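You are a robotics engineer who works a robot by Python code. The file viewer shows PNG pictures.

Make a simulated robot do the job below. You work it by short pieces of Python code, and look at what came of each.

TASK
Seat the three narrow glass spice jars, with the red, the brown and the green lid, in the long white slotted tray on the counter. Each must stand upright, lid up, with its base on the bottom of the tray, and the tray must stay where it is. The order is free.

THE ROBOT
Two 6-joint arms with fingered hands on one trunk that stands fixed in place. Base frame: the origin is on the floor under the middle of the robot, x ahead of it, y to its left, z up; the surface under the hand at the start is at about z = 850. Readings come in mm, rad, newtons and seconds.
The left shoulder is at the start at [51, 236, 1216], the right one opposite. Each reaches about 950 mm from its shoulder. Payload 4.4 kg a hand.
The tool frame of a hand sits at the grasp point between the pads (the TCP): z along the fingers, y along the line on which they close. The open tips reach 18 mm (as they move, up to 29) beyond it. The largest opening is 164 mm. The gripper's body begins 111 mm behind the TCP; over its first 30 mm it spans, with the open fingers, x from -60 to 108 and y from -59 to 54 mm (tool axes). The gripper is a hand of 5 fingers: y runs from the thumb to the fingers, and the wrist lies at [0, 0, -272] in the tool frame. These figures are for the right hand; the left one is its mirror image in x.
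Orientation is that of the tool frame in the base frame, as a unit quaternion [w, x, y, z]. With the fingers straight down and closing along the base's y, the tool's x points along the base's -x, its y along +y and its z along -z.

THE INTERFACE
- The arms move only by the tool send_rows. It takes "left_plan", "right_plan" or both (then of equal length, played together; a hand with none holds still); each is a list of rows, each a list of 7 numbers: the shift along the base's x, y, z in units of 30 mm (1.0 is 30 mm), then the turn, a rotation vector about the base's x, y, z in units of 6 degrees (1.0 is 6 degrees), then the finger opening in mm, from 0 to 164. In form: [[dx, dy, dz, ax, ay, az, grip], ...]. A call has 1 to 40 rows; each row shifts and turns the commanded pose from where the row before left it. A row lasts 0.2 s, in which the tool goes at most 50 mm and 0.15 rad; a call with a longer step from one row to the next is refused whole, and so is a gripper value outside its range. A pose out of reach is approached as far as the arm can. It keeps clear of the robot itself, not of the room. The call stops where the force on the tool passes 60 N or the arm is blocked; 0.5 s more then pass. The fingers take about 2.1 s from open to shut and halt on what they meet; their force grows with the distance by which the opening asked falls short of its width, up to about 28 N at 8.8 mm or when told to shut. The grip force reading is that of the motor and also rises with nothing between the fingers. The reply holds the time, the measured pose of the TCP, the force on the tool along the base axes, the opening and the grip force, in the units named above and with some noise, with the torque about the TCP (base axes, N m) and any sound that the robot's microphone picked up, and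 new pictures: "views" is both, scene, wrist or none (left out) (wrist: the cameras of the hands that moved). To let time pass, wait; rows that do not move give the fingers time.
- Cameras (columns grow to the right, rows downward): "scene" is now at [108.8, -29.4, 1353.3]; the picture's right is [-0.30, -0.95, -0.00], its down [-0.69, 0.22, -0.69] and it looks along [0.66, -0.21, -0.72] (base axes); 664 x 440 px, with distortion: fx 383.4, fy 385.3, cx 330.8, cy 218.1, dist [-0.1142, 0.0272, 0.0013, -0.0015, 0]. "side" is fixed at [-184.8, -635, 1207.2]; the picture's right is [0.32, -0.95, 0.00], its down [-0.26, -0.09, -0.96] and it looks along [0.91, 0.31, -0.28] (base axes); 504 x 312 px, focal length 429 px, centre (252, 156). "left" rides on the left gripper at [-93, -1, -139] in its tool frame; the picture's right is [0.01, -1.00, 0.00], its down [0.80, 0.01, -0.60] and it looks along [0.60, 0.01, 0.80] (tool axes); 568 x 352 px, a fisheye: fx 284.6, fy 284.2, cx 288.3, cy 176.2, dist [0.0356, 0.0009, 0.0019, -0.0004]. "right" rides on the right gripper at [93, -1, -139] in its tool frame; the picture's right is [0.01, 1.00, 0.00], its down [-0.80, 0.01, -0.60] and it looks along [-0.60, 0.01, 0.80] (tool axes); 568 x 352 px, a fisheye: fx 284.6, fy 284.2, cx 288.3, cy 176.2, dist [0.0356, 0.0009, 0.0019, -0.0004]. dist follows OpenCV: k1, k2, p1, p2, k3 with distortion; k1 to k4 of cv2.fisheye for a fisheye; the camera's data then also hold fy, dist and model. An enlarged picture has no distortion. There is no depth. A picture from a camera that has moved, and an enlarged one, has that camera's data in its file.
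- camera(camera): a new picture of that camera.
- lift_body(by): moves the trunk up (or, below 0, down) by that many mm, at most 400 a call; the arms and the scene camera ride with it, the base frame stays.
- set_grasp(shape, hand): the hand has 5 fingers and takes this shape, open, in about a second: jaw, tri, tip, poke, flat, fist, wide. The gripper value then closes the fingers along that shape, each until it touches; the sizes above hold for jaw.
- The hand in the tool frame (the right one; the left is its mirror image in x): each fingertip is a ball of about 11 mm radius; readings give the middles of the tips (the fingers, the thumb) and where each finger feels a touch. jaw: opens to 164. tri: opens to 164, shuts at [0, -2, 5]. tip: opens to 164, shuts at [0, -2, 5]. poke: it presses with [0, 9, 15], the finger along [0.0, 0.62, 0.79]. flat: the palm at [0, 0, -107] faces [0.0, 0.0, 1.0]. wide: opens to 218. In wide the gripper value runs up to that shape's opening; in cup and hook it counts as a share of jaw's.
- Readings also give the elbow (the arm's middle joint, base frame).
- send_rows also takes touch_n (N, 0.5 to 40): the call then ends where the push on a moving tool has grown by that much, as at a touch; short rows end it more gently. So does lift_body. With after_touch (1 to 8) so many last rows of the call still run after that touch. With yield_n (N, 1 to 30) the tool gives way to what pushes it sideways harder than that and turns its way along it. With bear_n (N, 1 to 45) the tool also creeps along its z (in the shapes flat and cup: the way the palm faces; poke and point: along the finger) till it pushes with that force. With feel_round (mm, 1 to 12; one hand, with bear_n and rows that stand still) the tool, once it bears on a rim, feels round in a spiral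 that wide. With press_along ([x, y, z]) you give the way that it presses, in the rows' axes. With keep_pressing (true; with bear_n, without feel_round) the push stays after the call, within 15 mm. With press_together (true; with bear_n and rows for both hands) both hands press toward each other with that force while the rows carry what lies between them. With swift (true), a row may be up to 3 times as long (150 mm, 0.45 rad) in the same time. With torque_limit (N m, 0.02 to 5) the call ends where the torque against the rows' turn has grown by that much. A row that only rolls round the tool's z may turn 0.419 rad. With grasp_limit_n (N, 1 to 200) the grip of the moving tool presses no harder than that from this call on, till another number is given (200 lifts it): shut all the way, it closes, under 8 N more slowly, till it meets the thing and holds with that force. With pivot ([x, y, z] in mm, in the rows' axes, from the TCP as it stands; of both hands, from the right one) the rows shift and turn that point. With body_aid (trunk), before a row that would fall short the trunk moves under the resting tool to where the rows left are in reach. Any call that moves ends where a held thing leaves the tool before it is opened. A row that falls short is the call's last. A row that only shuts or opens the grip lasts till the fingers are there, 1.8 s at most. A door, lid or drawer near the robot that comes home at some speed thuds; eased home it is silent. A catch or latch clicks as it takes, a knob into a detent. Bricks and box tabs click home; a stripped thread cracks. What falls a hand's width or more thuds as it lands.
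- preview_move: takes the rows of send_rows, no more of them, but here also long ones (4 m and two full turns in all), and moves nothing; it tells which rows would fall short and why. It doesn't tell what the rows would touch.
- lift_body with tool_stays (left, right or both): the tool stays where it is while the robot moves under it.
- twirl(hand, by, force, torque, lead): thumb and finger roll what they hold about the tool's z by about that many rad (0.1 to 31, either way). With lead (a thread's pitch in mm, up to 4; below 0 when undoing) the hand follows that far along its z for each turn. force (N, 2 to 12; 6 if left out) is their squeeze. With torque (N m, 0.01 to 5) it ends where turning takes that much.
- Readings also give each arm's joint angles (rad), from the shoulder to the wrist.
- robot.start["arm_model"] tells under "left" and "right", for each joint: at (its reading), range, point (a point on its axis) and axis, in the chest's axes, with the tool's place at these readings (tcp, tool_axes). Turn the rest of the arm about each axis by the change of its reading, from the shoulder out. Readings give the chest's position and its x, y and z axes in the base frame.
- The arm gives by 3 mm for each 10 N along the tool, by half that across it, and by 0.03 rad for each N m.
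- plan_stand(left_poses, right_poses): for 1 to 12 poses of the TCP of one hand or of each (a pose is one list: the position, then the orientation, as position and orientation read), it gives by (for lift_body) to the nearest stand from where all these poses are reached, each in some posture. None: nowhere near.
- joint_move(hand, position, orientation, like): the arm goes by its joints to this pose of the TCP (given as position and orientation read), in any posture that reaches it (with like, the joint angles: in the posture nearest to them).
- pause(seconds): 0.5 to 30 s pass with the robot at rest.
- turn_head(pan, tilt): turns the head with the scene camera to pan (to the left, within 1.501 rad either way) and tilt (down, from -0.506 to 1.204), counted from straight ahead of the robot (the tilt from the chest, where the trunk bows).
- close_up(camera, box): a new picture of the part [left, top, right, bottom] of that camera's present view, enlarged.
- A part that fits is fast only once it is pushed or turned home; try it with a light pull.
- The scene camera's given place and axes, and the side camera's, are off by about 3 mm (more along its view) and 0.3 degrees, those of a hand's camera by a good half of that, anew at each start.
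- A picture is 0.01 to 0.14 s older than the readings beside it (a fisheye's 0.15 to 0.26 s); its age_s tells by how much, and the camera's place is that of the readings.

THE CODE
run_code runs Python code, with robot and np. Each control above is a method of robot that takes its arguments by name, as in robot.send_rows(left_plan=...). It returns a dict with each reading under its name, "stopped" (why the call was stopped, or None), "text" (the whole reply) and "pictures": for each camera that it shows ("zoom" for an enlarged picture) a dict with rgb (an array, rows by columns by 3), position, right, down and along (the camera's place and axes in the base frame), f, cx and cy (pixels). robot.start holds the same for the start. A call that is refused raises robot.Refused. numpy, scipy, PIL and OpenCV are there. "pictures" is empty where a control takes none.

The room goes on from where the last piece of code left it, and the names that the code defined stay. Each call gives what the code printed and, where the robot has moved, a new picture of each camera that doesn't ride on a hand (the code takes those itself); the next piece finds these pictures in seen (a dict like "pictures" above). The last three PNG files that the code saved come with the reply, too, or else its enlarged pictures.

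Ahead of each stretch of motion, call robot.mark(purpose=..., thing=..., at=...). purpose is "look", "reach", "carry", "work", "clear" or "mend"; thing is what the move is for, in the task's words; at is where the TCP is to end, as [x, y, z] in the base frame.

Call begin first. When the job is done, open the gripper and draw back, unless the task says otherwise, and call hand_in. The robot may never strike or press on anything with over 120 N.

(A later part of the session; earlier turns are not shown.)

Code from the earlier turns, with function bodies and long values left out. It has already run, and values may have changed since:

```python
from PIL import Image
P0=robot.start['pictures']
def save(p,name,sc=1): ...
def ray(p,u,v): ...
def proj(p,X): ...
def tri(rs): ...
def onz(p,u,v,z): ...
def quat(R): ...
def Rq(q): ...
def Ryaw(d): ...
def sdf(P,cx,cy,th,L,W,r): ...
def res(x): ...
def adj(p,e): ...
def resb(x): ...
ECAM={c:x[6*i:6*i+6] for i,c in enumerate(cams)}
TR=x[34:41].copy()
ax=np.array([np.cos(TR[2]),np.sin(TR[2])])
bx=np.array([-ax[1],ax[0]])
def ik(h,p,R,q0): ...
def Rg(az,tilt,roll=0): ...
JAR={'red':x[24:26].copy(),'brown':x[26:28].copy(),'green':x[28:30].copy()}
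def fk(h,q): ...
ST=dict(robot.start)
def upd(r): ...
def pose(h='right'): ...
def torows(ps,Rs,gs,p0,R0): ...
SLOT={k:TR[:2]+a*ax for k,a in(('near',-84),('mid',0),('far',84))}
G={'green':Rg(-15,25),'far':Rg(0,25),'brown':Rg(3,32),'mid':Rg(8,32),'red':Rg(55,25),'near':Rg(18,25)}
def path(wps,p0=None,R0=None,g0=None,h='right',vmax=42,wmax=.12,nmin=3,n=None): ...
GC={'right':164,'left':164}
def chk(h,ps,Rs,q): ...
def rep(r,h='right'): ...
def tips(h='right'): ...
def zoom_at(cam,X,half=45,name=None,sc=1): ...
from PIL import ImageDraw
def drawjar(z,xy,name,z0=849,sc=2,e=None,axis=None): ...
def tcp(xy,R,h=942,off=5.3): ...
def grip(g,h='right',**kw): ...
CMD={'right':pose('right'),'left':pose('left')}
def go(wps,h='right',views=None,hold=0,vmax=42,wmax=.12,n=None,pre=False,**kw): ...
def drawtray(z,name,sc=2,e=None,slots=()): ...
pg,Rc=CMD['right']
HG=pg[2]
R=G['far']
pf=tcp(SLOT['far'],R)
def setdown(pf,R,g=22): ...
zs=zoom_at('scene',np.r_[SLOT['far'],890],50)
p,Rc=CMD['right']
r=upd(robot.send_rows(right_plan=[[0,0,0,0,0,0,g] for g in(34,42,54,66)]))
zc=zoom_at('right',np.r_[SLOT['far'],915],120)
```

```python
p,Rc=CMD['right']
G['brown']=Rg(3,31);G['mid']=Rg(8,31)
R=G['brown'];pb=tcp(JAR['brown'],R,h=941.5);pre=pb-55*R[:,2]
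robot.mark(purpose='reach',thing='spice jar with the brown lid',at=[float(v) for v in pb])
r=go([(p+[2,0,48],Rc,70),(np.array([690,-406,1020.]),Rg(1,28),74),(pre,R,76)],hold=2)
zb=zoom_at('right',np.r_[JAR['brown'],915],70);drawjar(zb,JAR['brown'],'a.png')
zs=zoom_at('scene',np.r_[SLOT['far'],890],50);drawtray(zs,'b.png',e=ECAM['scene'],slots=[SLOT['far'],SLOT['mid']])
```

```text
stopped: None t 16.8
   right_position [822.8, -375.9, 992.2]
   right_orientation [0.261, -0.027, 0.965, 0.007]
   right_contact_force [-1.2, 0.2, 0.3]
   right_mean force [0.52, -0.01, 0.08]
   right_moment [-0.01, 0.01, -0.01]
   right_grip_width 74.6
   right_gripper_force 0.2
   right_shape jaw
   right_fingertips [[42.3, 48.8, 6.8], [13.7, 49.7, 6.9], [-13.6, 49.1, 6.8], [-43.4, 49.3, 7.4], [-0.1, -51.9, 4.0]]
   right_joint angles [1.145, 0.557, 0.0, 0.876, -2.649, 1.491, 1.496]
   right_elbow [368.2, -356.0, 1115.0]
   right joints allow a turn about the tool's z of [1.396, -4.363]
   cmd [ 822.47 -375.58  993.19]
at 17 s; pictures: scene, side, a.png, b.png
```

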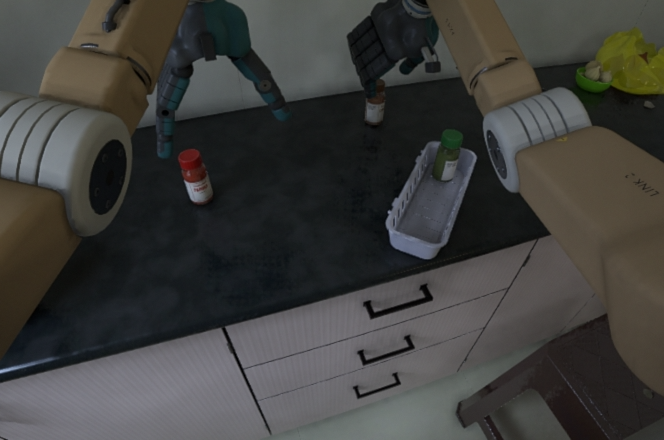

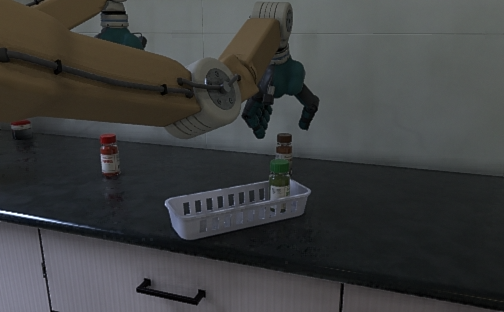

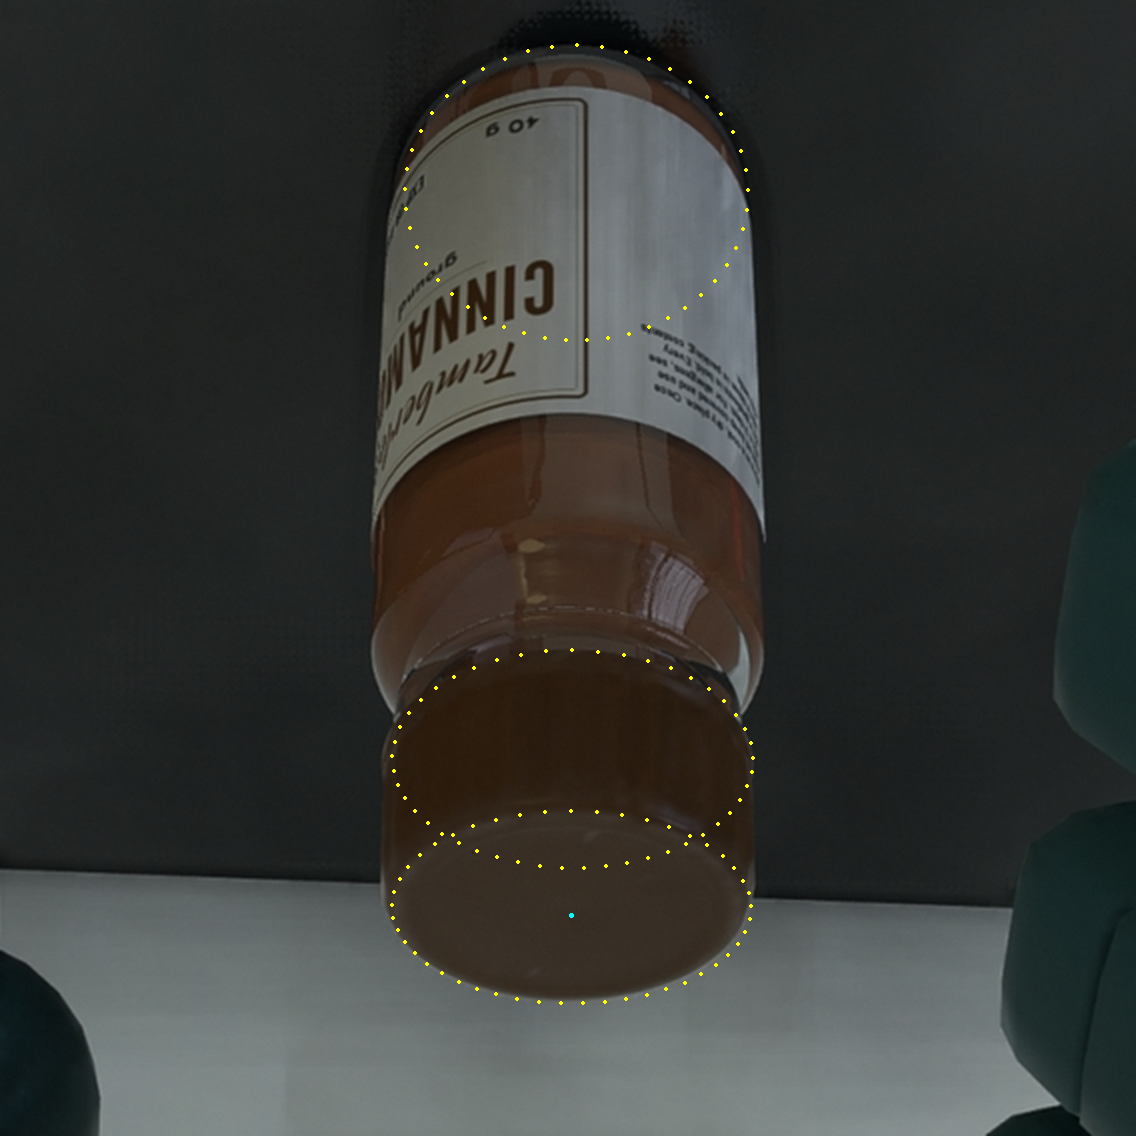

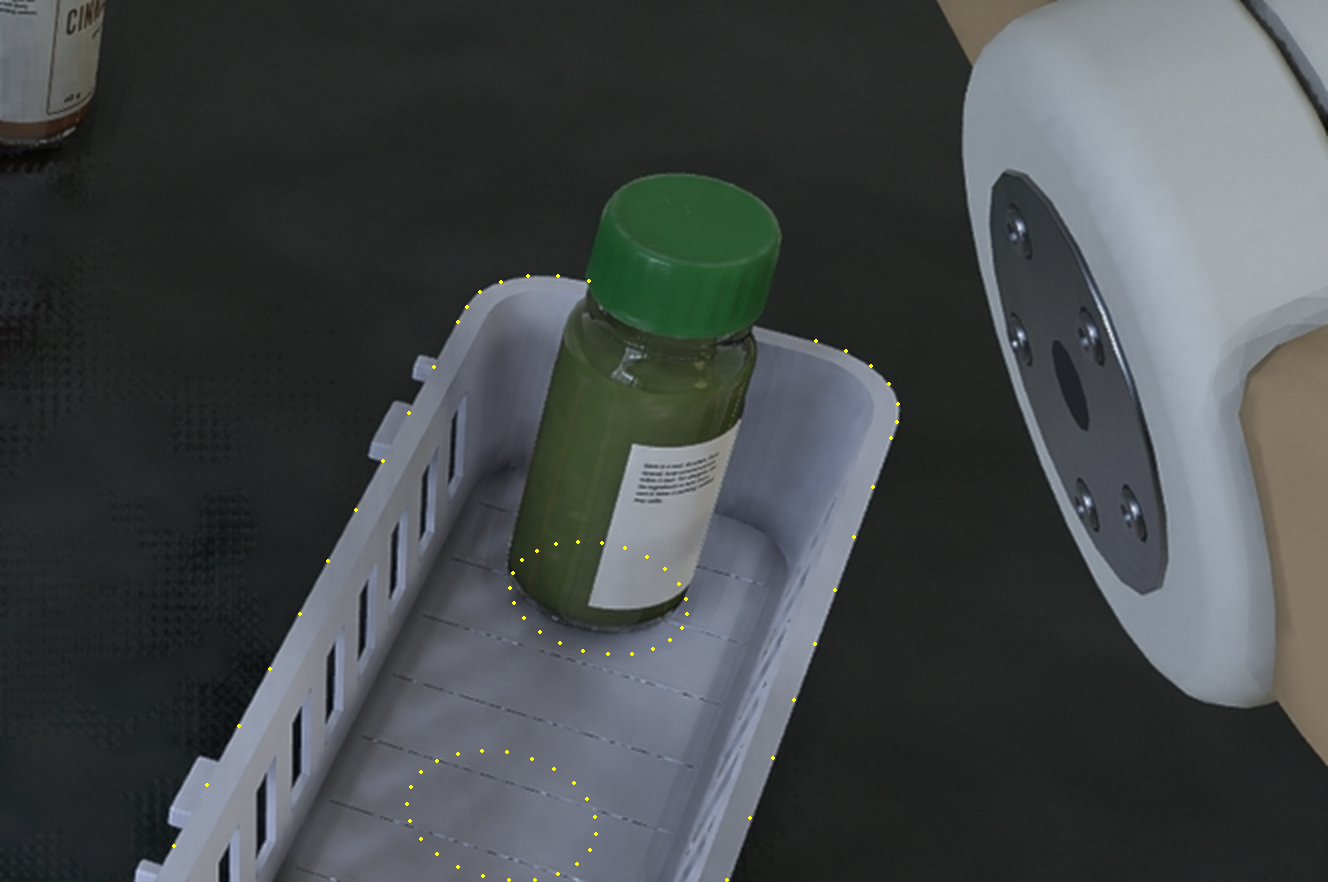

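```python
R=G['brown'];pb=tcp(JAR['brown']+[0,0.3],R,h=942)
robot.mark(purpose='reach',thing='spice jar with the brown lid',at=[float(v) for v in pb])
r=go([(pb,R,60)],vmax=22)
if r and not r['stopped']:
    r=grip(22,grasp_limit_n=16)
zb=zoom_at('right',np.r_[JAR['brown'],925],100);drawjar(zb,JAR['brown'],'a.png')
zs=zoom_at('side',np.r_[JAR['brown'],930],40);save(zs,'b.png',2)
```

```text
stopped: None t 18.3
   right_position [851.4, -373.4, 946.7]
   right_orientation [0.263, -0.026, 0.964, 0.006]
   right_contact_force [-0.1, 0.7, -0.1]
   right_moment [-0.02, -0.01, -0.04]
   right_grip_width 61.3
   right_gripper_force 0.0
   right_shape jaw
   right_fingertips [[42.8, 41.6, 5.4], [13.6, 42.2, 7.1], [-14.0, 41.7, 5.8], [-42.4, 41.9, 6.2], [0.4, -42.9, 3.0]]
   right_joint angles [1.218, 0.511, 0.0, 0.597, -2.679, 1.293, 1.419]
   right_elbow [381.7, -337.3, 1129.9]
   right joints allow a turn about the tool's z of [1.571, -4.363]
   cmd [ 850.76 -373.8   946.54]
stopped: None t 19.6
   right_position [851.4, -373.3, 946.3]
   right_orientation [0.263, -0.026, 0.964, 0.006]
   right_contact_force [0.2, -0.1, 0.9]
   right_mean force [0.14, -0.03, 0.0]
   right_moment [0.02, -0.01, -0.01]
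   right_grip_width 33.6
   right_gripper_force 16.6
   right_shape jaw
   right_fingertips [[43.4, 27.8, 6.5], [13.3, 28.8, 7.6], [-13.6, 28.5, 7.0], [-43.3, 27.3, 6.8], [-0.1, -28.9, 1.5]]
   right_touch [None, [10.4, 20.1, 6.4], [-10.1, 19.3, 3.6], None, [3.5, -16.6, 1.2]]
   right_joint angles [1.216, 0.511, 0.0, 0.599, -2.677, 1.293, 1.419]
   right_elbow [381.7, -337.3, 1129.9]
   right joints allow a turn about the tool's z of [1.571, -4.363]
at 20 s; pictures: scene, side, a.png, b.png
```

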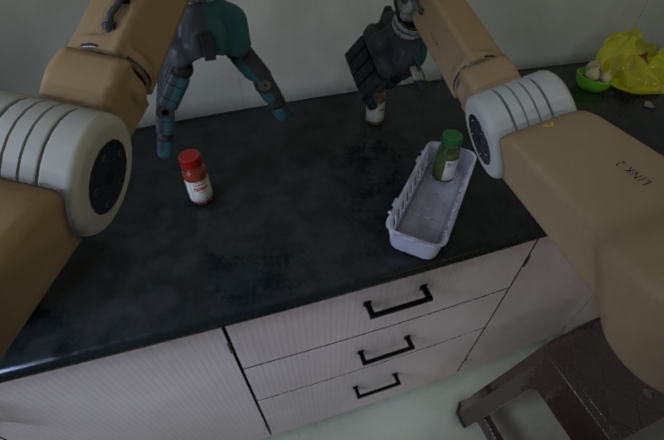

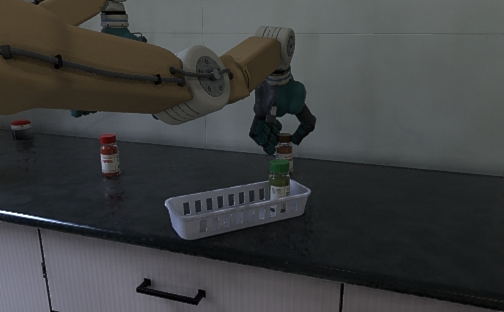

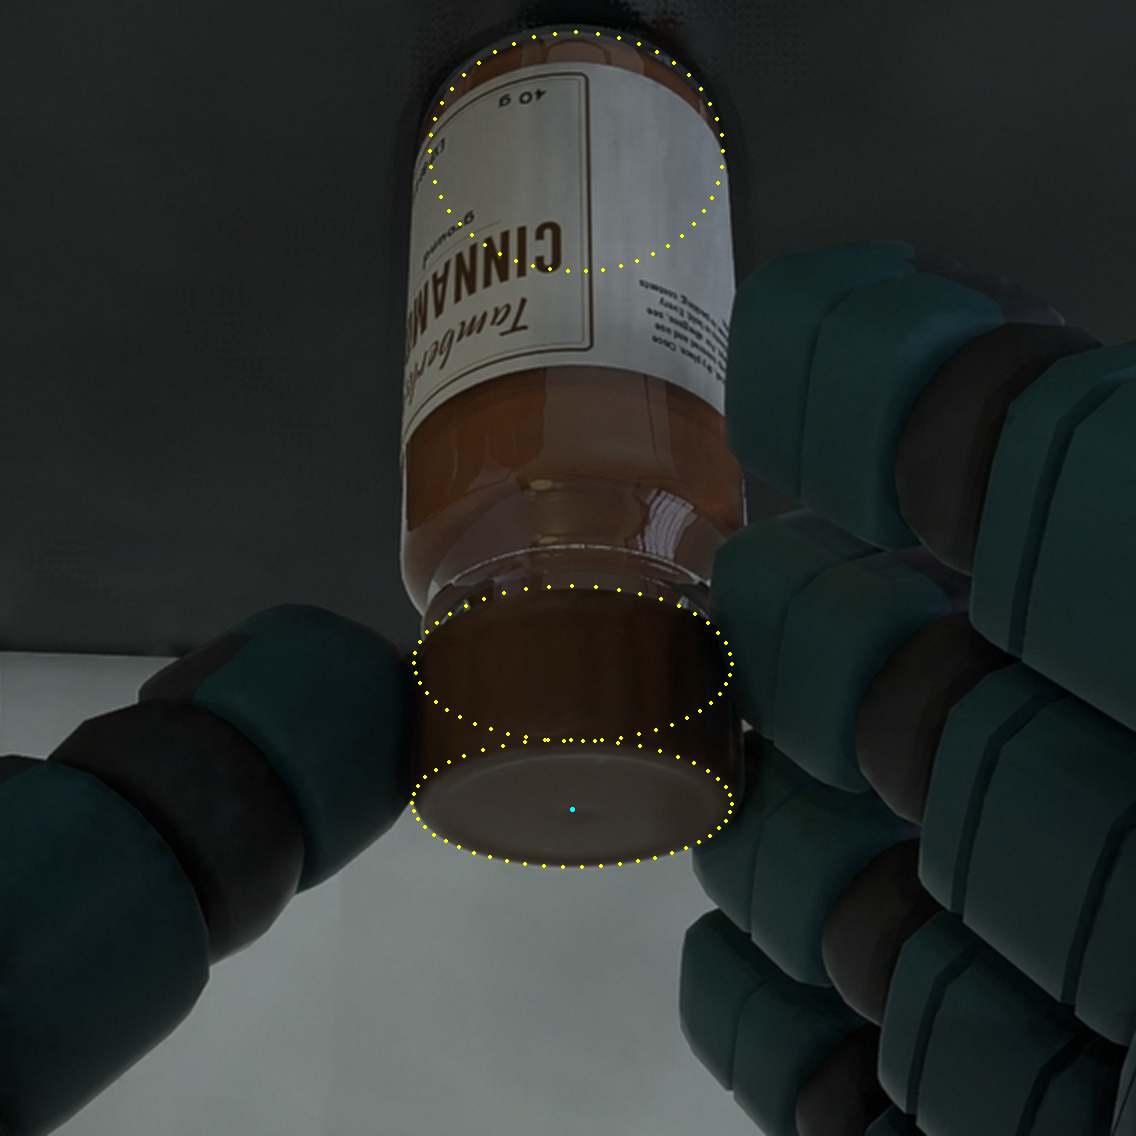

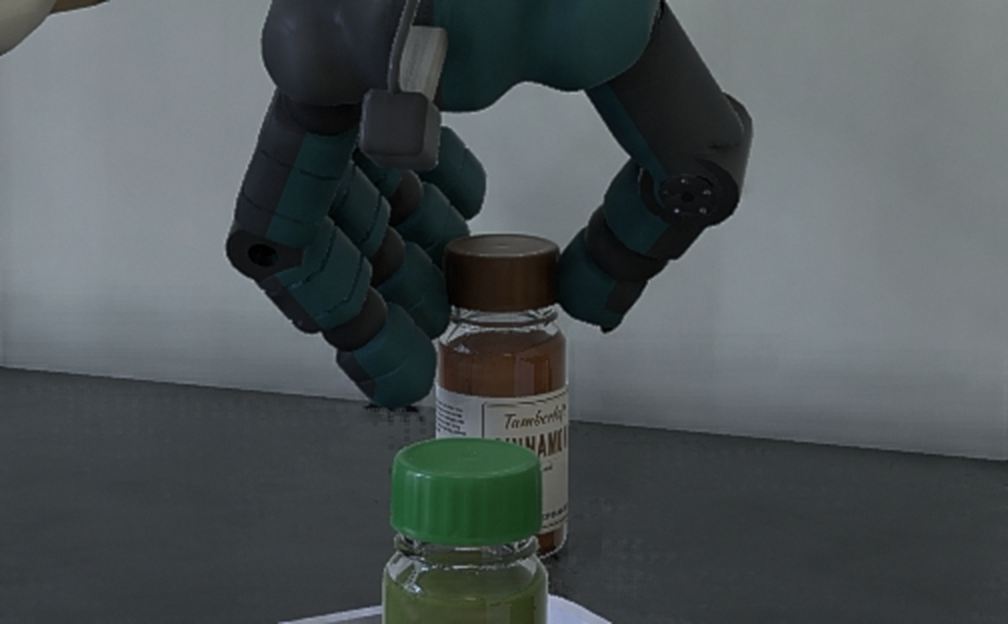

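```python
pb,Rc=CMD['right'];HG=pb[2]
R=G['mid'];pf=tcp(SLOT['mid']+[-2,0],R);pf[2]=HG+3
robot.mark(purpose='carry',thing='spice jar with the brown lid',at=[float(v) for v in pf])
r=go([(pb+[-14,2,42],Rc,22),(np.array([680,-348,HG+84]),Rg(6,31),22),(pf+[0,0,72],R,22)],hold=2)
zc=zoom_at('right',np.r_[SLOT['mid'],930],130);drawtray(zc,'a.png',slots=[SLOT['mid']])
zs=zoom_at('scene',np.r_[SLOT['mid'],930],70);drawtray(zs,'b.png',e=ECAM['scene'],slots=[SLOT['mid']])
```

```text
stopped: None t 22.6
   right_position [540.7, -365.5, 1021.3]
   right_orientation [0.264, -0.066, 0.962, 0.016]
   right_contact_force [-0.2, 0.2, -0.6]
   right_mean force [-0.44, 0.17, -0.89]
   right_moment [-0.04, -0.01, 0.02]
   right_grip_width 34.1
   right_gripper_force 15.8
   right_shape jaw
   right_fingertips [[42.7, 27.5, 6.3], [14.0, 26.8, 5.7], [-13.8, 27.4, 6.0], [-43.0, 26.3, 5.7], [-0.1, -28.9, 1.5]]
   right_touch [None, [9.7, 20.5, 4.7], [-11.0, 18.2, 4.3], None, [1.6, -18.1, 1.4]]
   right_joint angles [0.49, 1.136, 0.0, 2.124, -1.986, 1.691, 2.087]
   right_elbow [173.5, -547.7, 1085.6]
   right joints allow a turn about the tool's z of [0.873, -5.061]
   cmd [ 540.82 -366.54 1021.54]
at 23 s; pictures: scene, side, a.png, b.png
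```

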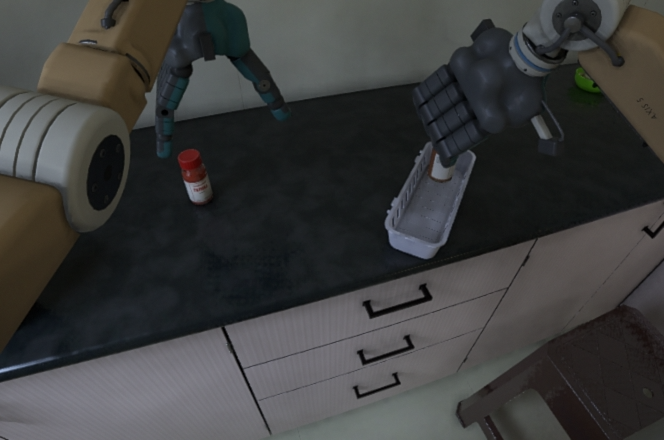

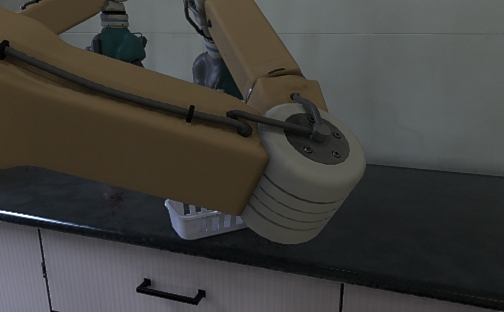

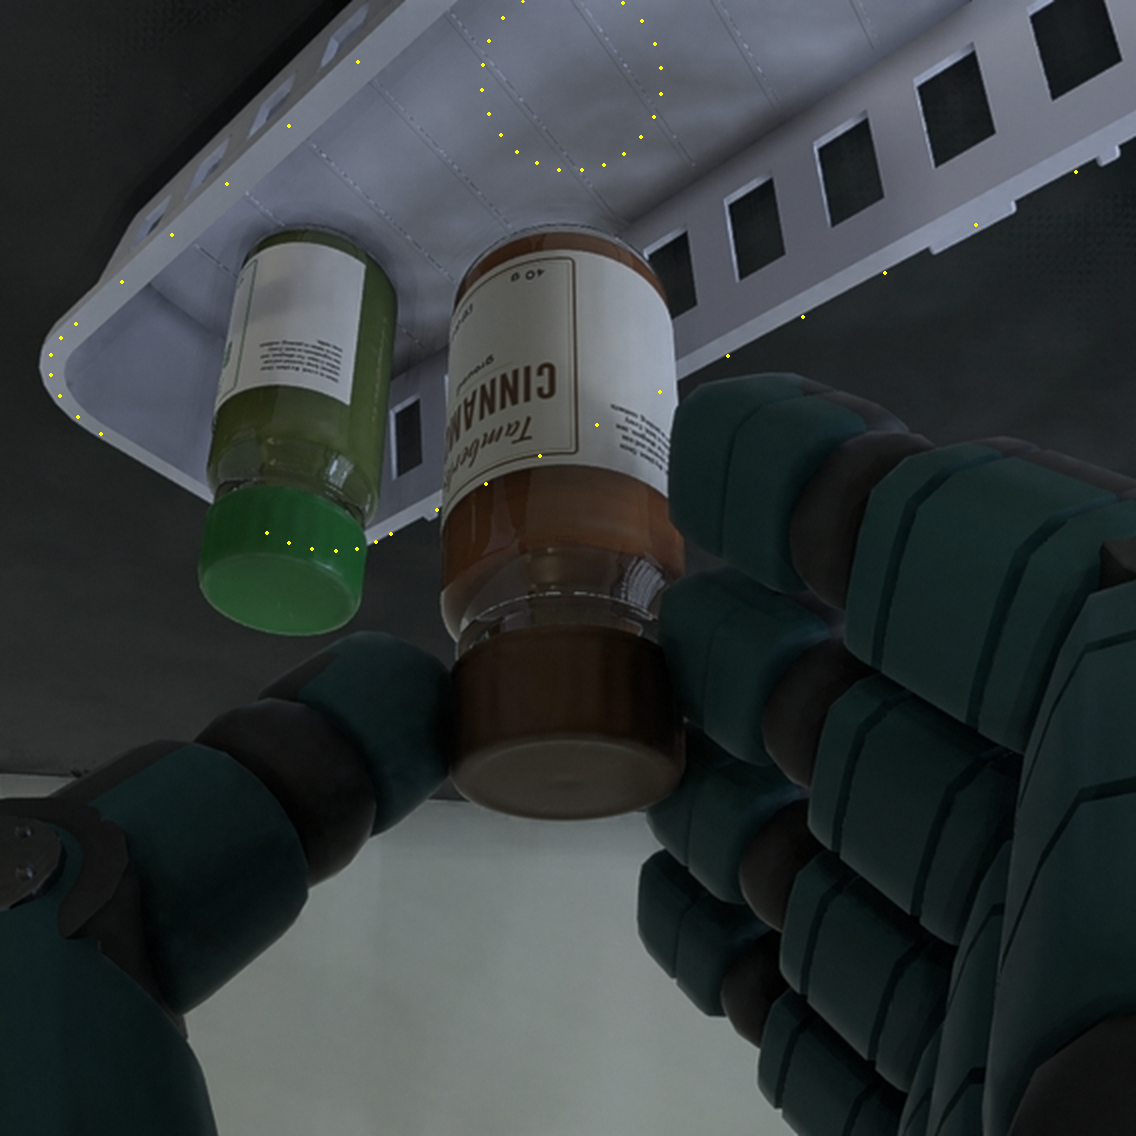

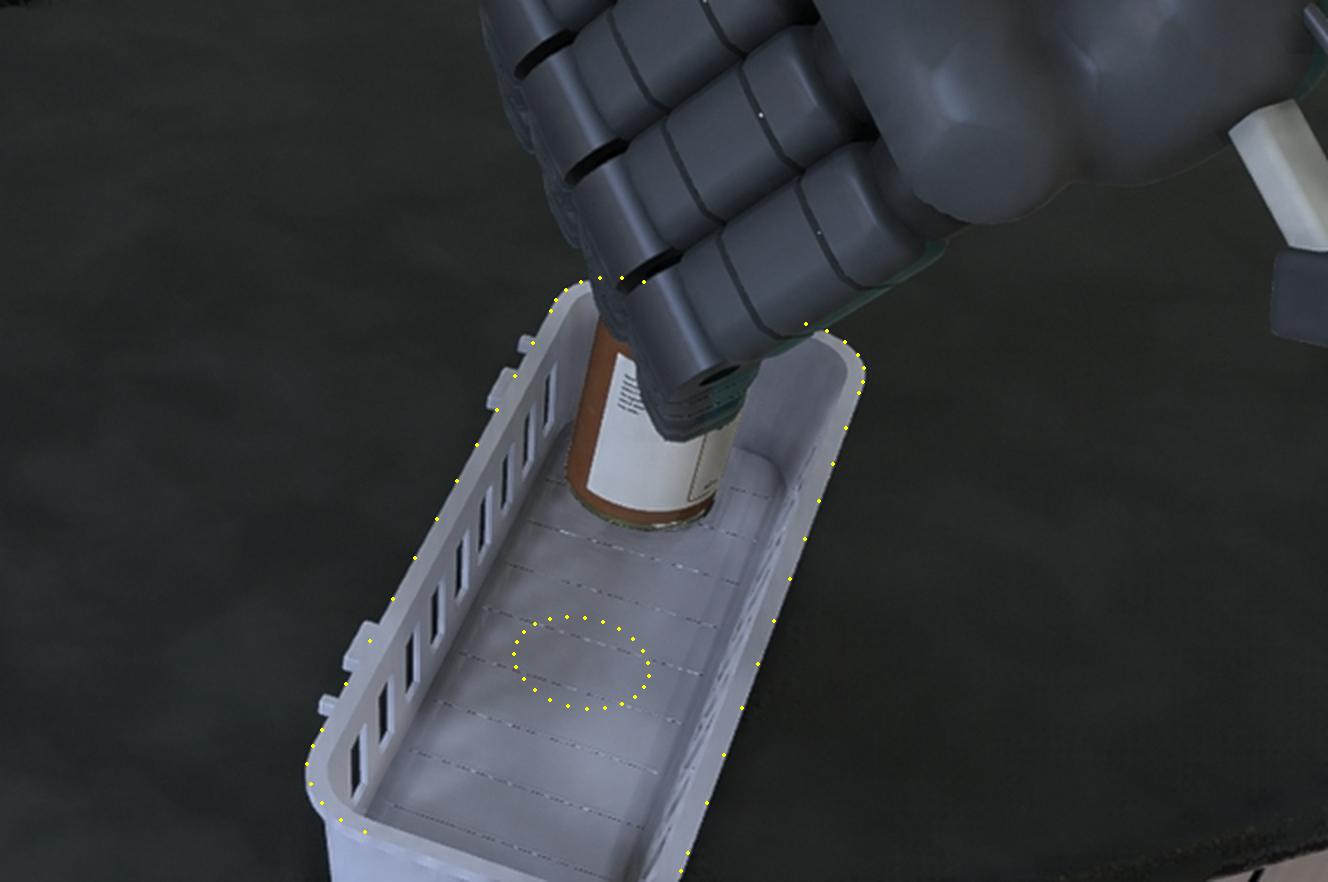

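```python
pf=pf+[2,0,0]
r=setdown(pf,R)
zc=zoom_at('right',np.r_[SLOT['mid'],915],120);drawtray(zc,'a.png',slots=[SLOT['mid']])
zs=zoom_at('scene',np.r_[SLOT['mid'],890],55);drawtray(zs,'b.png',e=ECAM['scene'],slots=[SLOT['mid']])
```

```text
stopped: None t 23.9
   right_position [542.1, -367.0, 958.5]
   right_orientation [0.263, -0.066, 0.962, 0.016]
   right_contact_force [-0.4, -1.0, -1.3]
   right_moment [-0.02, 0.01, 0.0]
   right_grip_width 34.1
   right_gripper_force 16.0
   right_shape jaw
   right_fingertips [[42.7, 27.5, 6.3], [14.0, 26.8, 5.7], [-13.8, 27.4, 6.0], [-43.0, 26.3, 5.7], [-0.1, -28.9, 1.5]]
   right_touch [None, [9.2, 19.8, 5.6], [-10.8, 17.3, 4.1], None, [0.8, -18.5, 2.3]]
   right_joint angles [0.368, 1.011, 0.0, 2.126, -2.145, 1.646, 2.014]
   right_elbow [159.0, -533.7, 1033.6]
   right joints allow a turn about the tool's z of [0.873, -4.887]
   cmd [ 542.82 -366.54  958.54]
stopped: stopped in row 7 (right hand): the force on the tool changed by as much as was asked; the commanded pose now lies on the row's line, as far along as the tool got t 25.9
   right_position [543.8, -366.5, 948.1]
   right_orientation [0.263, -0.067, 0.962, 0.017]
   right_contact_force [0.0, -0.5, 0.6]
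   right_moment [0.0, 0.0, 0.02]
   right_grip_width 34.0
   right_gripper_force 16.0
   right_shape jaw
   right_fingertips [[42.7, 27.5, 6.3], [14.0, 26.8, 5.7], [-13.8, 27.4, 6.0], [-43.0, 26.3, 5.7], [-0.1, -28.9, 1.5]]
   right_touch [None, [10.1, 20.6, 5.2], [-11.4, 18.7, 4.3], None, [1.3, -18.2, 0.9]]
   right_joint angles [0.351, 0.99, 0.0, 2.121, -2.168, 1.635, 1.998]
   right_elbow [151.5, -529.9, 1025.9]
   right joints allow a turn about the tool's z of [0.873, -4.887]
at 26 s; pictures: scene, side, a.png, b.png
```

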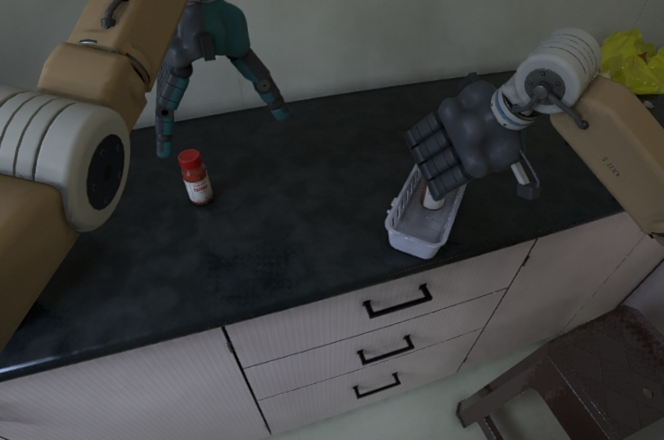

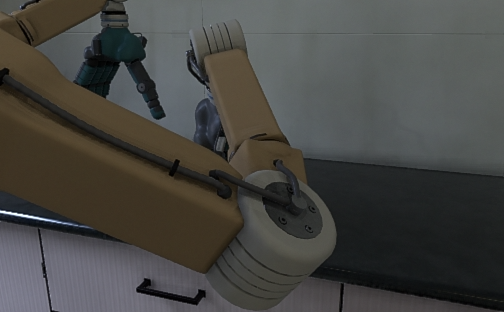

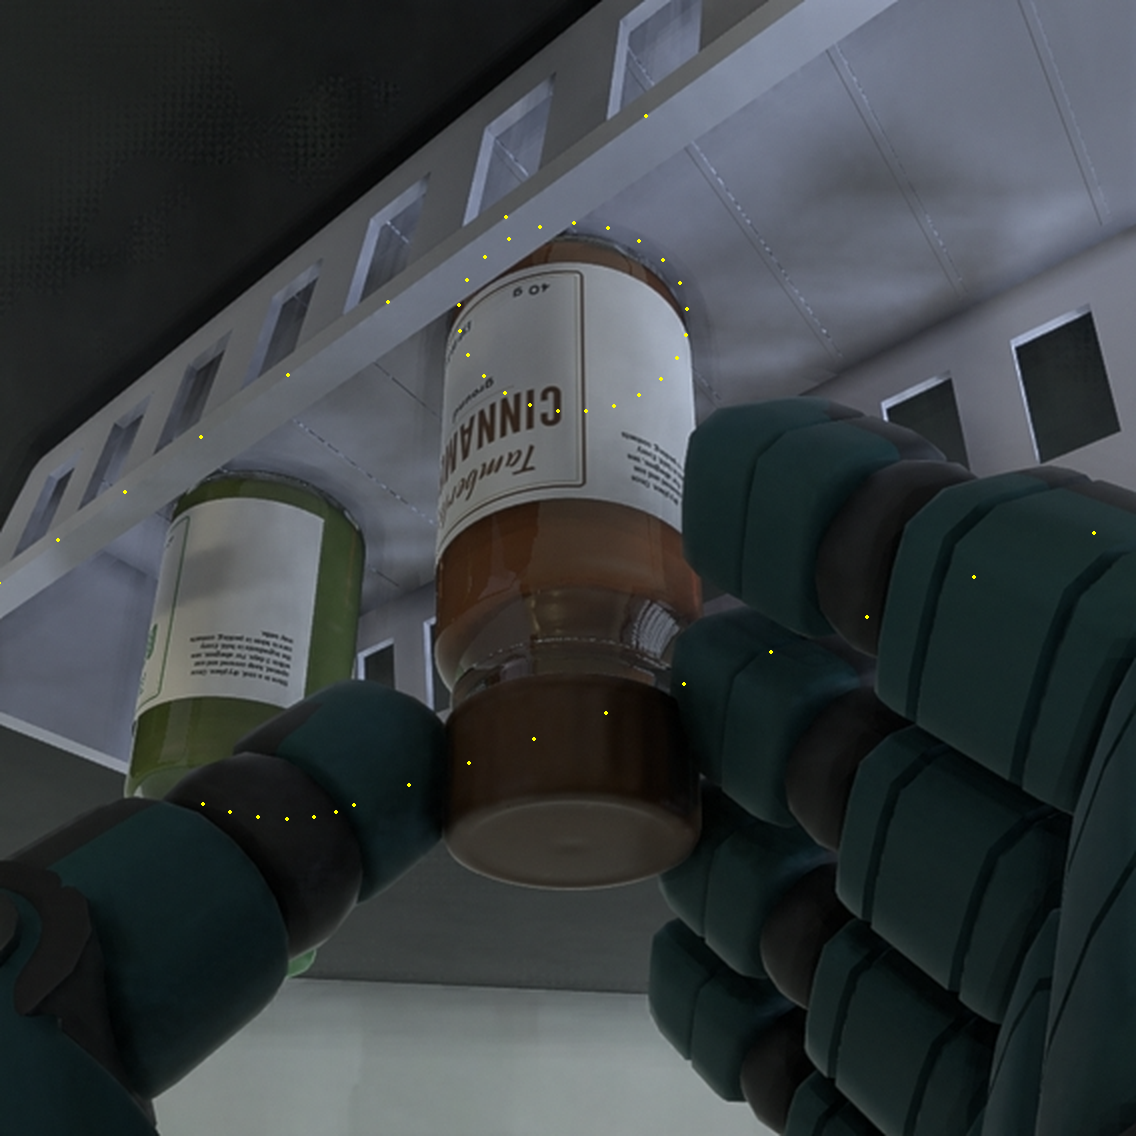

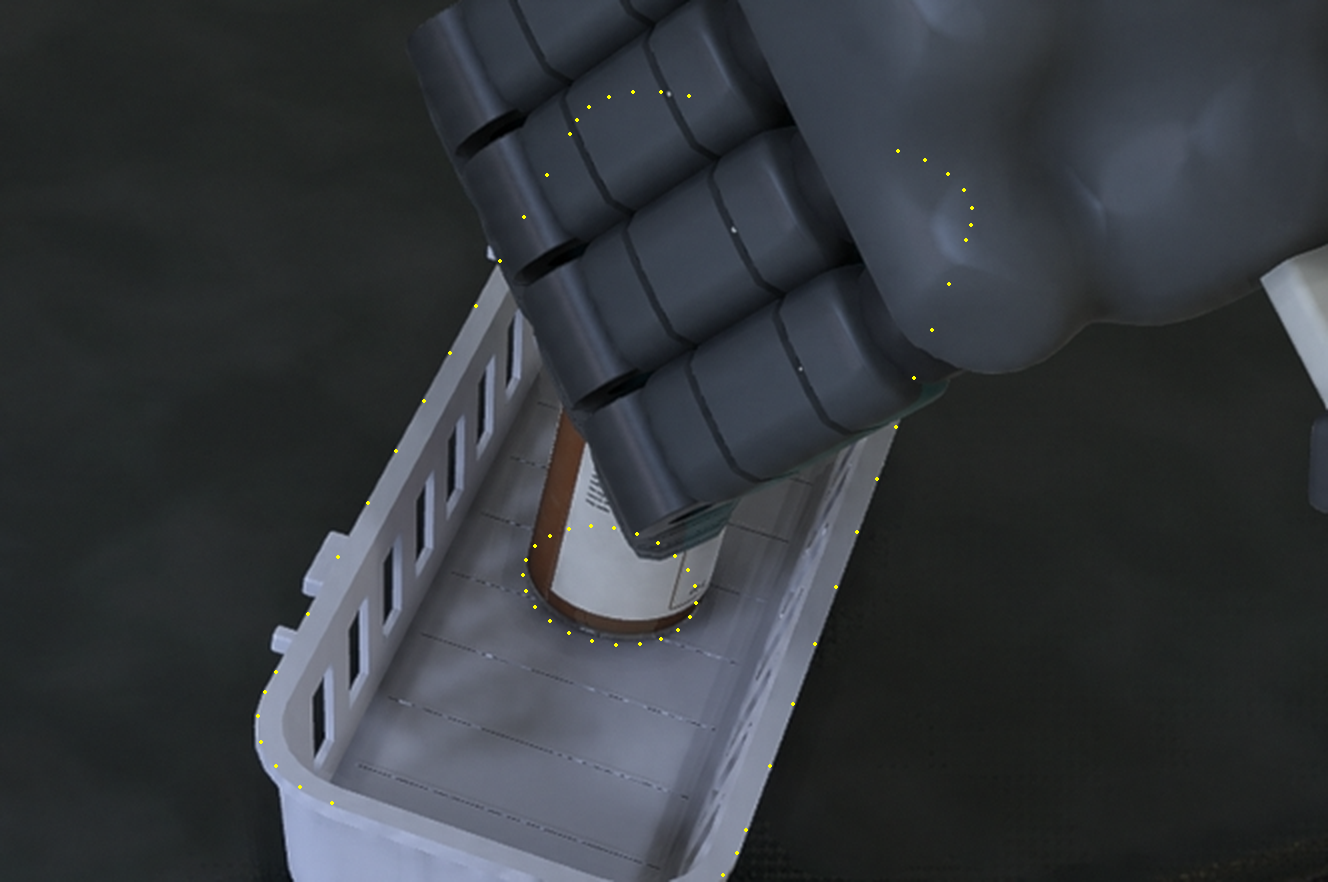

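```python
pl=robot.camera(camera='left')['pictures']['left']
for nm,(u,v) in dict(base1=(50,146),base2=(70,143),rim1=(28,203),rim2=(0,203),rim3=(25,245),rim4=(55,228),stick=(0,240)).items():
    print(nm,[onz(pl,u,v,z)[:2].round() for z in(849,950,1000,1050,1100)])
print('wall',onz(P0['scene'],300,100,849),onz(P0['scene'],480,75,849))
ql=np.array(ST['left_joint angles']);ql[5]=-2.0347
qe=np.array([1.50,0.46,0,0.72,0.30,-1.60,2.05])
N=9;k=np.arange(N)+.5;w=np.minimum(1,np.minimum(k,N-k)/1.5);t=np.cumsum(w)/w.sum()
pl0,Rl0=pose('left');a0,b0,_=fk('left',ql)
for N in(9,10,11,12,13):
    k=np.arange(N)+.5;w=np.minimum(1,np.minimum(k,N-k)/2);t=np.cumsum(w)/w.sum()
    L=[fk('left',ql+(qe-ql)*s) for s in t]
    lrows=torows([l[0] for l in L],[l[1] for l in L],[164]*N,a0,b0)
    if max(np.linalg.norm(r_[:3]) for r_ in lrows)*30<48:break
for l in L:print(l[0].round(),l[1][:,2],l[2][3].round(),l[2][5].round())
print(N,robot.preview_move(left_plan=lrows)['text'])
```

```text
base1 [array([581., 368.]), array([637., 244.]), array([665., 182.]), array([693., 120.]), array([720.,  59.])]
base2 [array([584., 318.]), array([639., 210.]), array([666., 156.]), array([694., 102.]), array([721.,  48.])]
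rim1 [array([450., 530.]), array([547., 354.]), array([596., 267.]), array([644., 180.]), array([693.,  93.])]
rim2 [array([443., 650.]), array([543., 436.]), array([592., 330.]), array([642., 224.]), array([691., 118.])]
rim3 [array([293., 678.]), array([441., 455.]), array([514., 345.]), array([587., 234.]), array([660., 124.])]
rim4 [array([378., 490.]), array([499., 327.]), array([558., 246.]), array([618., 165.]), array([677.,  84.])]
stick [array([294., 804.]), array([441., 541.]), array([514., 411.]), array([587., 281.]), array([660., 151.])]
wall [ 997.26 -223.02  849.  ] [ 993.12 -771.46  849.  ]
[ 672.  -18. 1032.] [ 0.01 -0.   -1.  ] [ 394.  117. 1184.] [ 668.  -17. 1304.]
[ 693.    2. 1039.] [ 0.06 -0.02 -1.  ] [ 399.  131. 1187.] [ 676.    7. 1311.]
[ 719.   32. 1050.] [ 0.13 -0.03 -0.99] [ 404.  149. 1190.] [ 685.   40. 1320.]
[ 744.   63. 1063.] [ 0.19 -0.04 -0.98] [ 408.  168. 1194.] [ 692.   74. 1329.]
[ 766.   96. 1076.] [ 0.26 -0.04 -0.97] [ 411.  187. 1198.] [ 696.  107. 1339.]
[ 787.  131. 1091.] [ 0.32 -0.03 -0.95] [ 413.  207. 1203.] [ 699.  141. 1348.]
[ 806.  168. 1108.] [ 0.39 -0.02 -0.92] [ 414.  226. 1207.] [ 700.  174. 1358.]
[ 821.  206. 1125.] [ 0.45 -0.01 -0.89] [ 414.  245. 1211.] [ 699.  207. 1368.]
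[ 835.  245. 1144.] [ 0.51  0.02 -0.86] [ 413.  265. 1216.] [ 696.  240. 1378.]
[ 843.  275. 1159.] [ 0.55  0.04 -0.83] [ 411.  279. 1219.] [ 693.  265. 1386.]
[ 845.  285. 1164.] [ 0.57  0.04 -0.82] [ 410.  284. 1220.] [ 691.  273. 1388.]
11 every row is in reach
left fingertips at the last pose, as now bent (base frame): [[845.0, 390.0, 1164.0], [823.0, 379.0, 1149.0], [803.0, 367.0, 1134.0], [781.0, 356.0, 1119.0], [879.0, 199.0, 1181.0]]
at 26 s; pictures: scene, side
```

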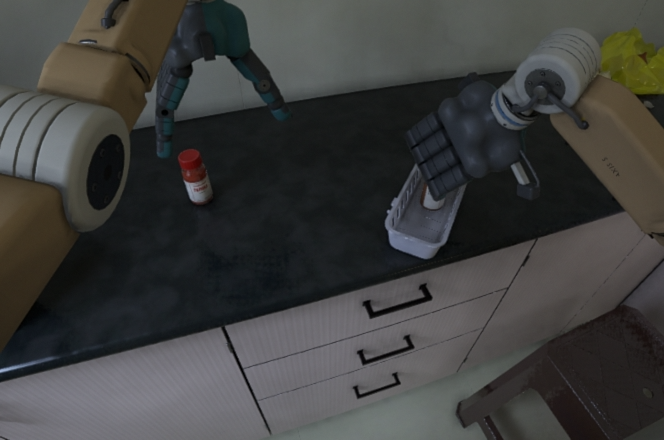

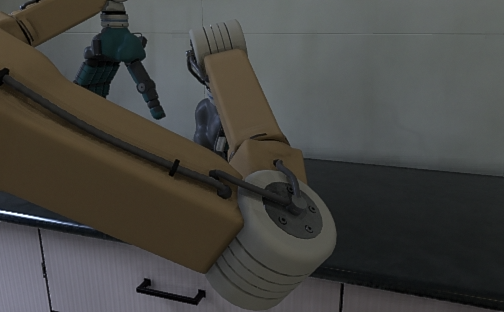

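```python
qe=np.array([1.31,0.44,0,0.68,0.30,-1.56,2.05])
for N in(10,11,12,13):
    k=np.arange(N)+.5;w=np.minimum(1,np.minimum(k,N-k)/2);t=np.cumsum(w)/w.sum()
    L=[fk('left',ql+(qe-ql)*s) for s in t]
    lrows=torows([l[0] for l in L],[l[1] for l in L],[164]*N,a0,b0)
    if max(np.linalg.norm(r_[:3]) for r_ in lrows)*30<48:break
for l in L:print(l[0].round(),l[1][:,2],l[2][3].round(),l[2][5].round())
p,Rc=CMD['right']
gs=[37,45,56,64,66]
ps,Rs,g2=path([(p+[-4,0,58],Rc,70)],p,Rc,66,n=N-5)
rrows=[[0,0,0,0,0,0,g] for g in gs]+torows(ps,Rs,g2,p,Rc)
tx=robot.preview_move(left_plan=lrows,right_plan=rrows)['text'];print(tx)
ok='every row is in reach' in tx and max(l[2][5][2] for l in L)<1320 and min(l[2][3][2] for l in L)>1140 and min(l[0][2] for l in L)>1025
print(ok)
if ok:
    robot.mark(purpose='clear',thing='spice jar with the brown lid',at=[float(v) for v in ps[-1]])
    r=upd(robot.send_rows(left_plan=lrows,right_plan=rrows));rep(r);rep(r,'left')
    GC['right']=70;CMD['right']=(ps[-1],Rc) if not r['stopped'] else pose('right');CMD['left']=pose('left')
    zc=zoom_at('right',np.r_[SLOT['mid'],900],120);drawtray(zc,'a.png',slots=[SLOT['mid']])
```

```text
[ 671.  -17. 1028.] [ 0.01 -0.   -1.  ] [ 394.  117. 1182.] [ 669.  -17. 1300.]
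[ 690.    5. 1024.] [ 0.04 -0.02 -1.  ] [ 398.  132. 1179.] [ 679.   10. 1296.]
[ 714.   38. 1019.] [ 0.08 -0.03 -1.  ] [ 403.  152. 1175.] [ 691.   46. 1290.]
[ 737.   72. 1015.] [ 0.13 -0.04 -0.99] [ 407.  173. 1171.] [ 701.   83. 1284.]
[ 757.  109. 1011.] [ 0.18 -0.04 -0.98] [ 409.  194. 1167.] [ 709.  119. 1278.]
[ 775.  148. 1008.] [ 0.22 -0.03 -0.97] [ 411.  215. 1164.] [ 714.  156. 1273.]
[ 791.  189. 1005.] [ 0.27 -0.02 -0.96] [ 410.  236. 1160.] [ 718.  193. 1267.]
[ 805.  231. 1003.] [ 0.32  0.   -0.95] [ 409.  256. 1157.] [ 719.  230. 1261.]
[ 816.  275. 1003.] [ 0.36  0.03 -0.93] [ 407.  277. 1154.] [ 718.  267. 1257.]
[ 822.  308. 1003.] [ 0.39  0.05 -0.92] [ 404.  293. 1152.] [ 716.  294. 1253.]
[ 824.  320. 1003.] [ 0.4   0.06 -0.91] [ 403.  298. 1151.] [ 715.  303. 1252.]
every row is in reach
left fingertips at the last pose, as now bent (base frame): [[819.0, 425.0, 1003.0], [795.0, 412.0, 992.0], [773.0, 399.0, 981.0], [749.0, 387.0, 970.0], [865.0, 236.0, 1014.0]]
right fingertips at the last pose, as now bent (base frame): [[502.0, -344.0, 978.0], [527.0, -341.0, 993.0], [550.0, -337.0, 1008.0], [575.0, -334.0, 1022.0], [544.0, -395.0, 1004.0]]
False
at 26 s; pictures: scene, side
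```

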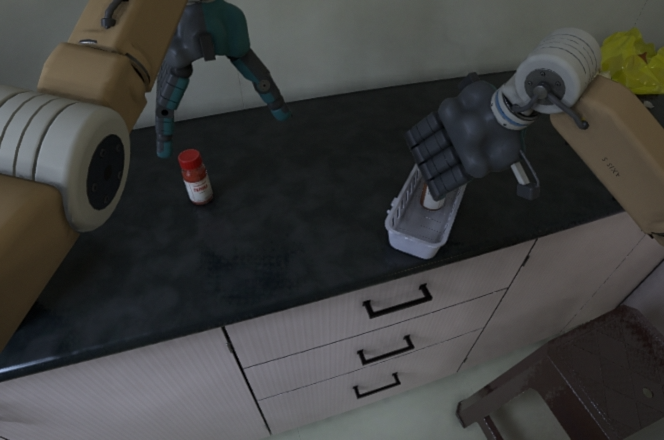

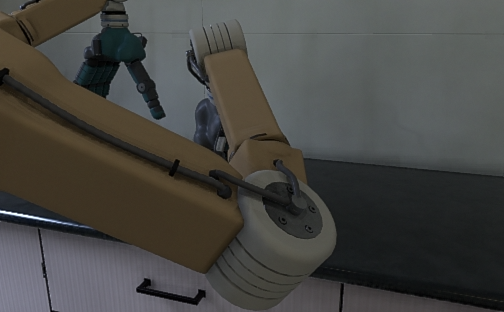

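```python
qe=np.array([1.39,0.43,0,0.68,0.30,-1.58,2.05])
for N in(10,11,12,13):
    k=np.arange(N)+.5;w=np.minimum(1,np.minimum(k,N-k)/2);t=np.cumsum(w)/w.sum()
    L=[fk('left',ql+(qe-ql)*s) for s in t]
    lrows=torows([l[0] for l in L],[l[1] for l in L],[164]*N,a0,b0)
    if max(np.linalg.norm(r_[:3]) for r_ in lrows)*30<48:break
for l in L:print(l[0].round(),l[1][:,2],l[2][3].round(),l[2][5].round())
p,Rc=CMD['right']
gs=[37,45,56,64,66]
ps,Rs,g2=path([(p+[-4,0,58],Rc,70)],p,Rc,66,n=N-5)
rrows=[[0,0,0,0,0,0,g] for g in gs]+torows(ps,Rs,g2,p,Rc)
tx=robot.preview_move(left_plan=lrows,right_plan=rrows)['text'];print(tx)
ok='every row is in reach' in tx and max(l[2][5][2] for l in L)<1320 and min(l[2][3][2] for l in L)>1140 and min(l[0][2] for l in L)>1025
print(ok)
if ok:
    robot.mark(purpose='clear',thing='spice jar with the brown lid',at=[float(v) for v in ps[-1]])
    r=upd(robot.send_rows(left_plan=lrows,right_plan=rrows));rep(r);rep(r,'left')
    GC['right']=70;CMD['right']=(ps[-1],Rc) if not r['stopped'] else pose('right');CMD['left']=pose('left')
    zc=zoom_at('right',np.r_[SLOT['mid'],900],120);drawtray(zc,'a.png',slots=[SLOT['mid']])
```

```text
[ 671.  -18. 1030.] [ 0.01 -0.   -1.  ] [ 394.  117. 1183.] [ 669.  -17. 1302.]
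[ 691.    3. 1030.] [ 0.05 -0.02 -1.  ] [ 398.  131. 1182.] [ 678.    8. 1302.]
[ 715.   33. 1031.] [ 0.1  -0.03 -0.99] [ 403.  150. 1181.] [ 689.   41. 1301.]
[ 738.   65. 1032.] [ 0.15 -0.04 -0.99] [ 407.  169. 1180.] [ 698.   75. 1301.]
[ 759.   99. 1034.] [ 0.2  -0.04 -0.98] [ 410.  188. 1180.] [ 705.  110. 1300.]
[ 779.  135. 1037.] [ 0.25 -0.03 -0.97] [ 412.  208. 1179.] [ 710.  144. 1300.]
[ 796.  172. 1041.] [ 0.3  -0.02 -0.95] [ 413.  227. 1178.] [ 713.  179. 1300.]
[ 811.  211. 1046.] [ 0.36 -0.01 -0.93] [ 412.  247. 1178.] [ 715.  213. 1300.]
[ 824.  252. 1052.] [ 0.4   0.02 -0.91] [ 411.  266. 1178.] [ 714.  247. 1301.]
[ 832.  283. 1057.] [ 0.44  0.04 -0.9 ] [ 409.  281. 1178.] [ 713.  273. 1301.]
[ 835.  293. 1059.] [ 0.45  0.04 -0.89] [ 408.  286. 1178.] [ 712.  281. 1302.]
every row is in reach
left fingertips at the last pose, as now bent (base frame): [[833.0, 399.0, 1058.0], [810.0, 386.0, 1046.0], [787.0, 375.0, 1034.0], [764.0, 362.0, 1022.0], [872.0, 208.0, 1072.0]]
right fingertips at the last pose, as now bent (base frame): [[502.0, -344.0, 978.0], [527.0, -341.0, 993.0], [550.0, -337.0, 1008.0], [575.0, -334.0, 1022.0], [544.0, -395.0, 1004.0]]
True
stopped: None t 28.6
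   right_position [539.5, -366.6, 1005.8]
   right_orientation [0.263, -0.066, 0.962, 0.016]
   right_contact_force [-0.1, 0.2, -0.2]
   right_moment [-0.02, 0.03, 0.0]
   right_grip_width 69.3
   right_gripper_force 0.2
   right_shape jaw
   right_fingertips [[42.9, 44.7, 5.9], [14.6, 44.8, 6.4], [-14.1, 45.0, 6.5], [-42.9, 43.9, 5.6], [0.7, -48.5, 3.0]]
   right_joint angles [0.447, 1.129, 0.0, 2.131, -2.009, 1.658, 2.077]
   right_elbow [165.7, -549.7, 1078.9]
   right joints allow a turn about the tool's z of [0.873, -5.061]
stopped: None t 28.6
   left_position [834.3, 293.5, 1058.5]
   left_orientation [0.23, -0.215, 0.949, -0.026]
   left_contact_force [0.2, 0.1, -0.2]
   left_moment [0.01, 0.01, -0.02]
   left_grip_width 163.7
   left_gripper_force 0.0
   left_shape jaw
   left_fingertips [[-43.4, 92.3, 6.4], [-14.6, 92.7, 5.6], [13.6, 93.1, 5.9], [42.4, 93.1, 5.7], [0.0, -96.9, 3.3]]
   left_joint angles [1.389, 0.426, 0.0, 0.688, 0.295, -1.581, 2.056]
   left_elbow [398.8, 289.0, 1182.5]
   left joints allow a turn about the tool's z of [5.061, -0.873]
at 29 s; pictures: scene, side, a.png
```

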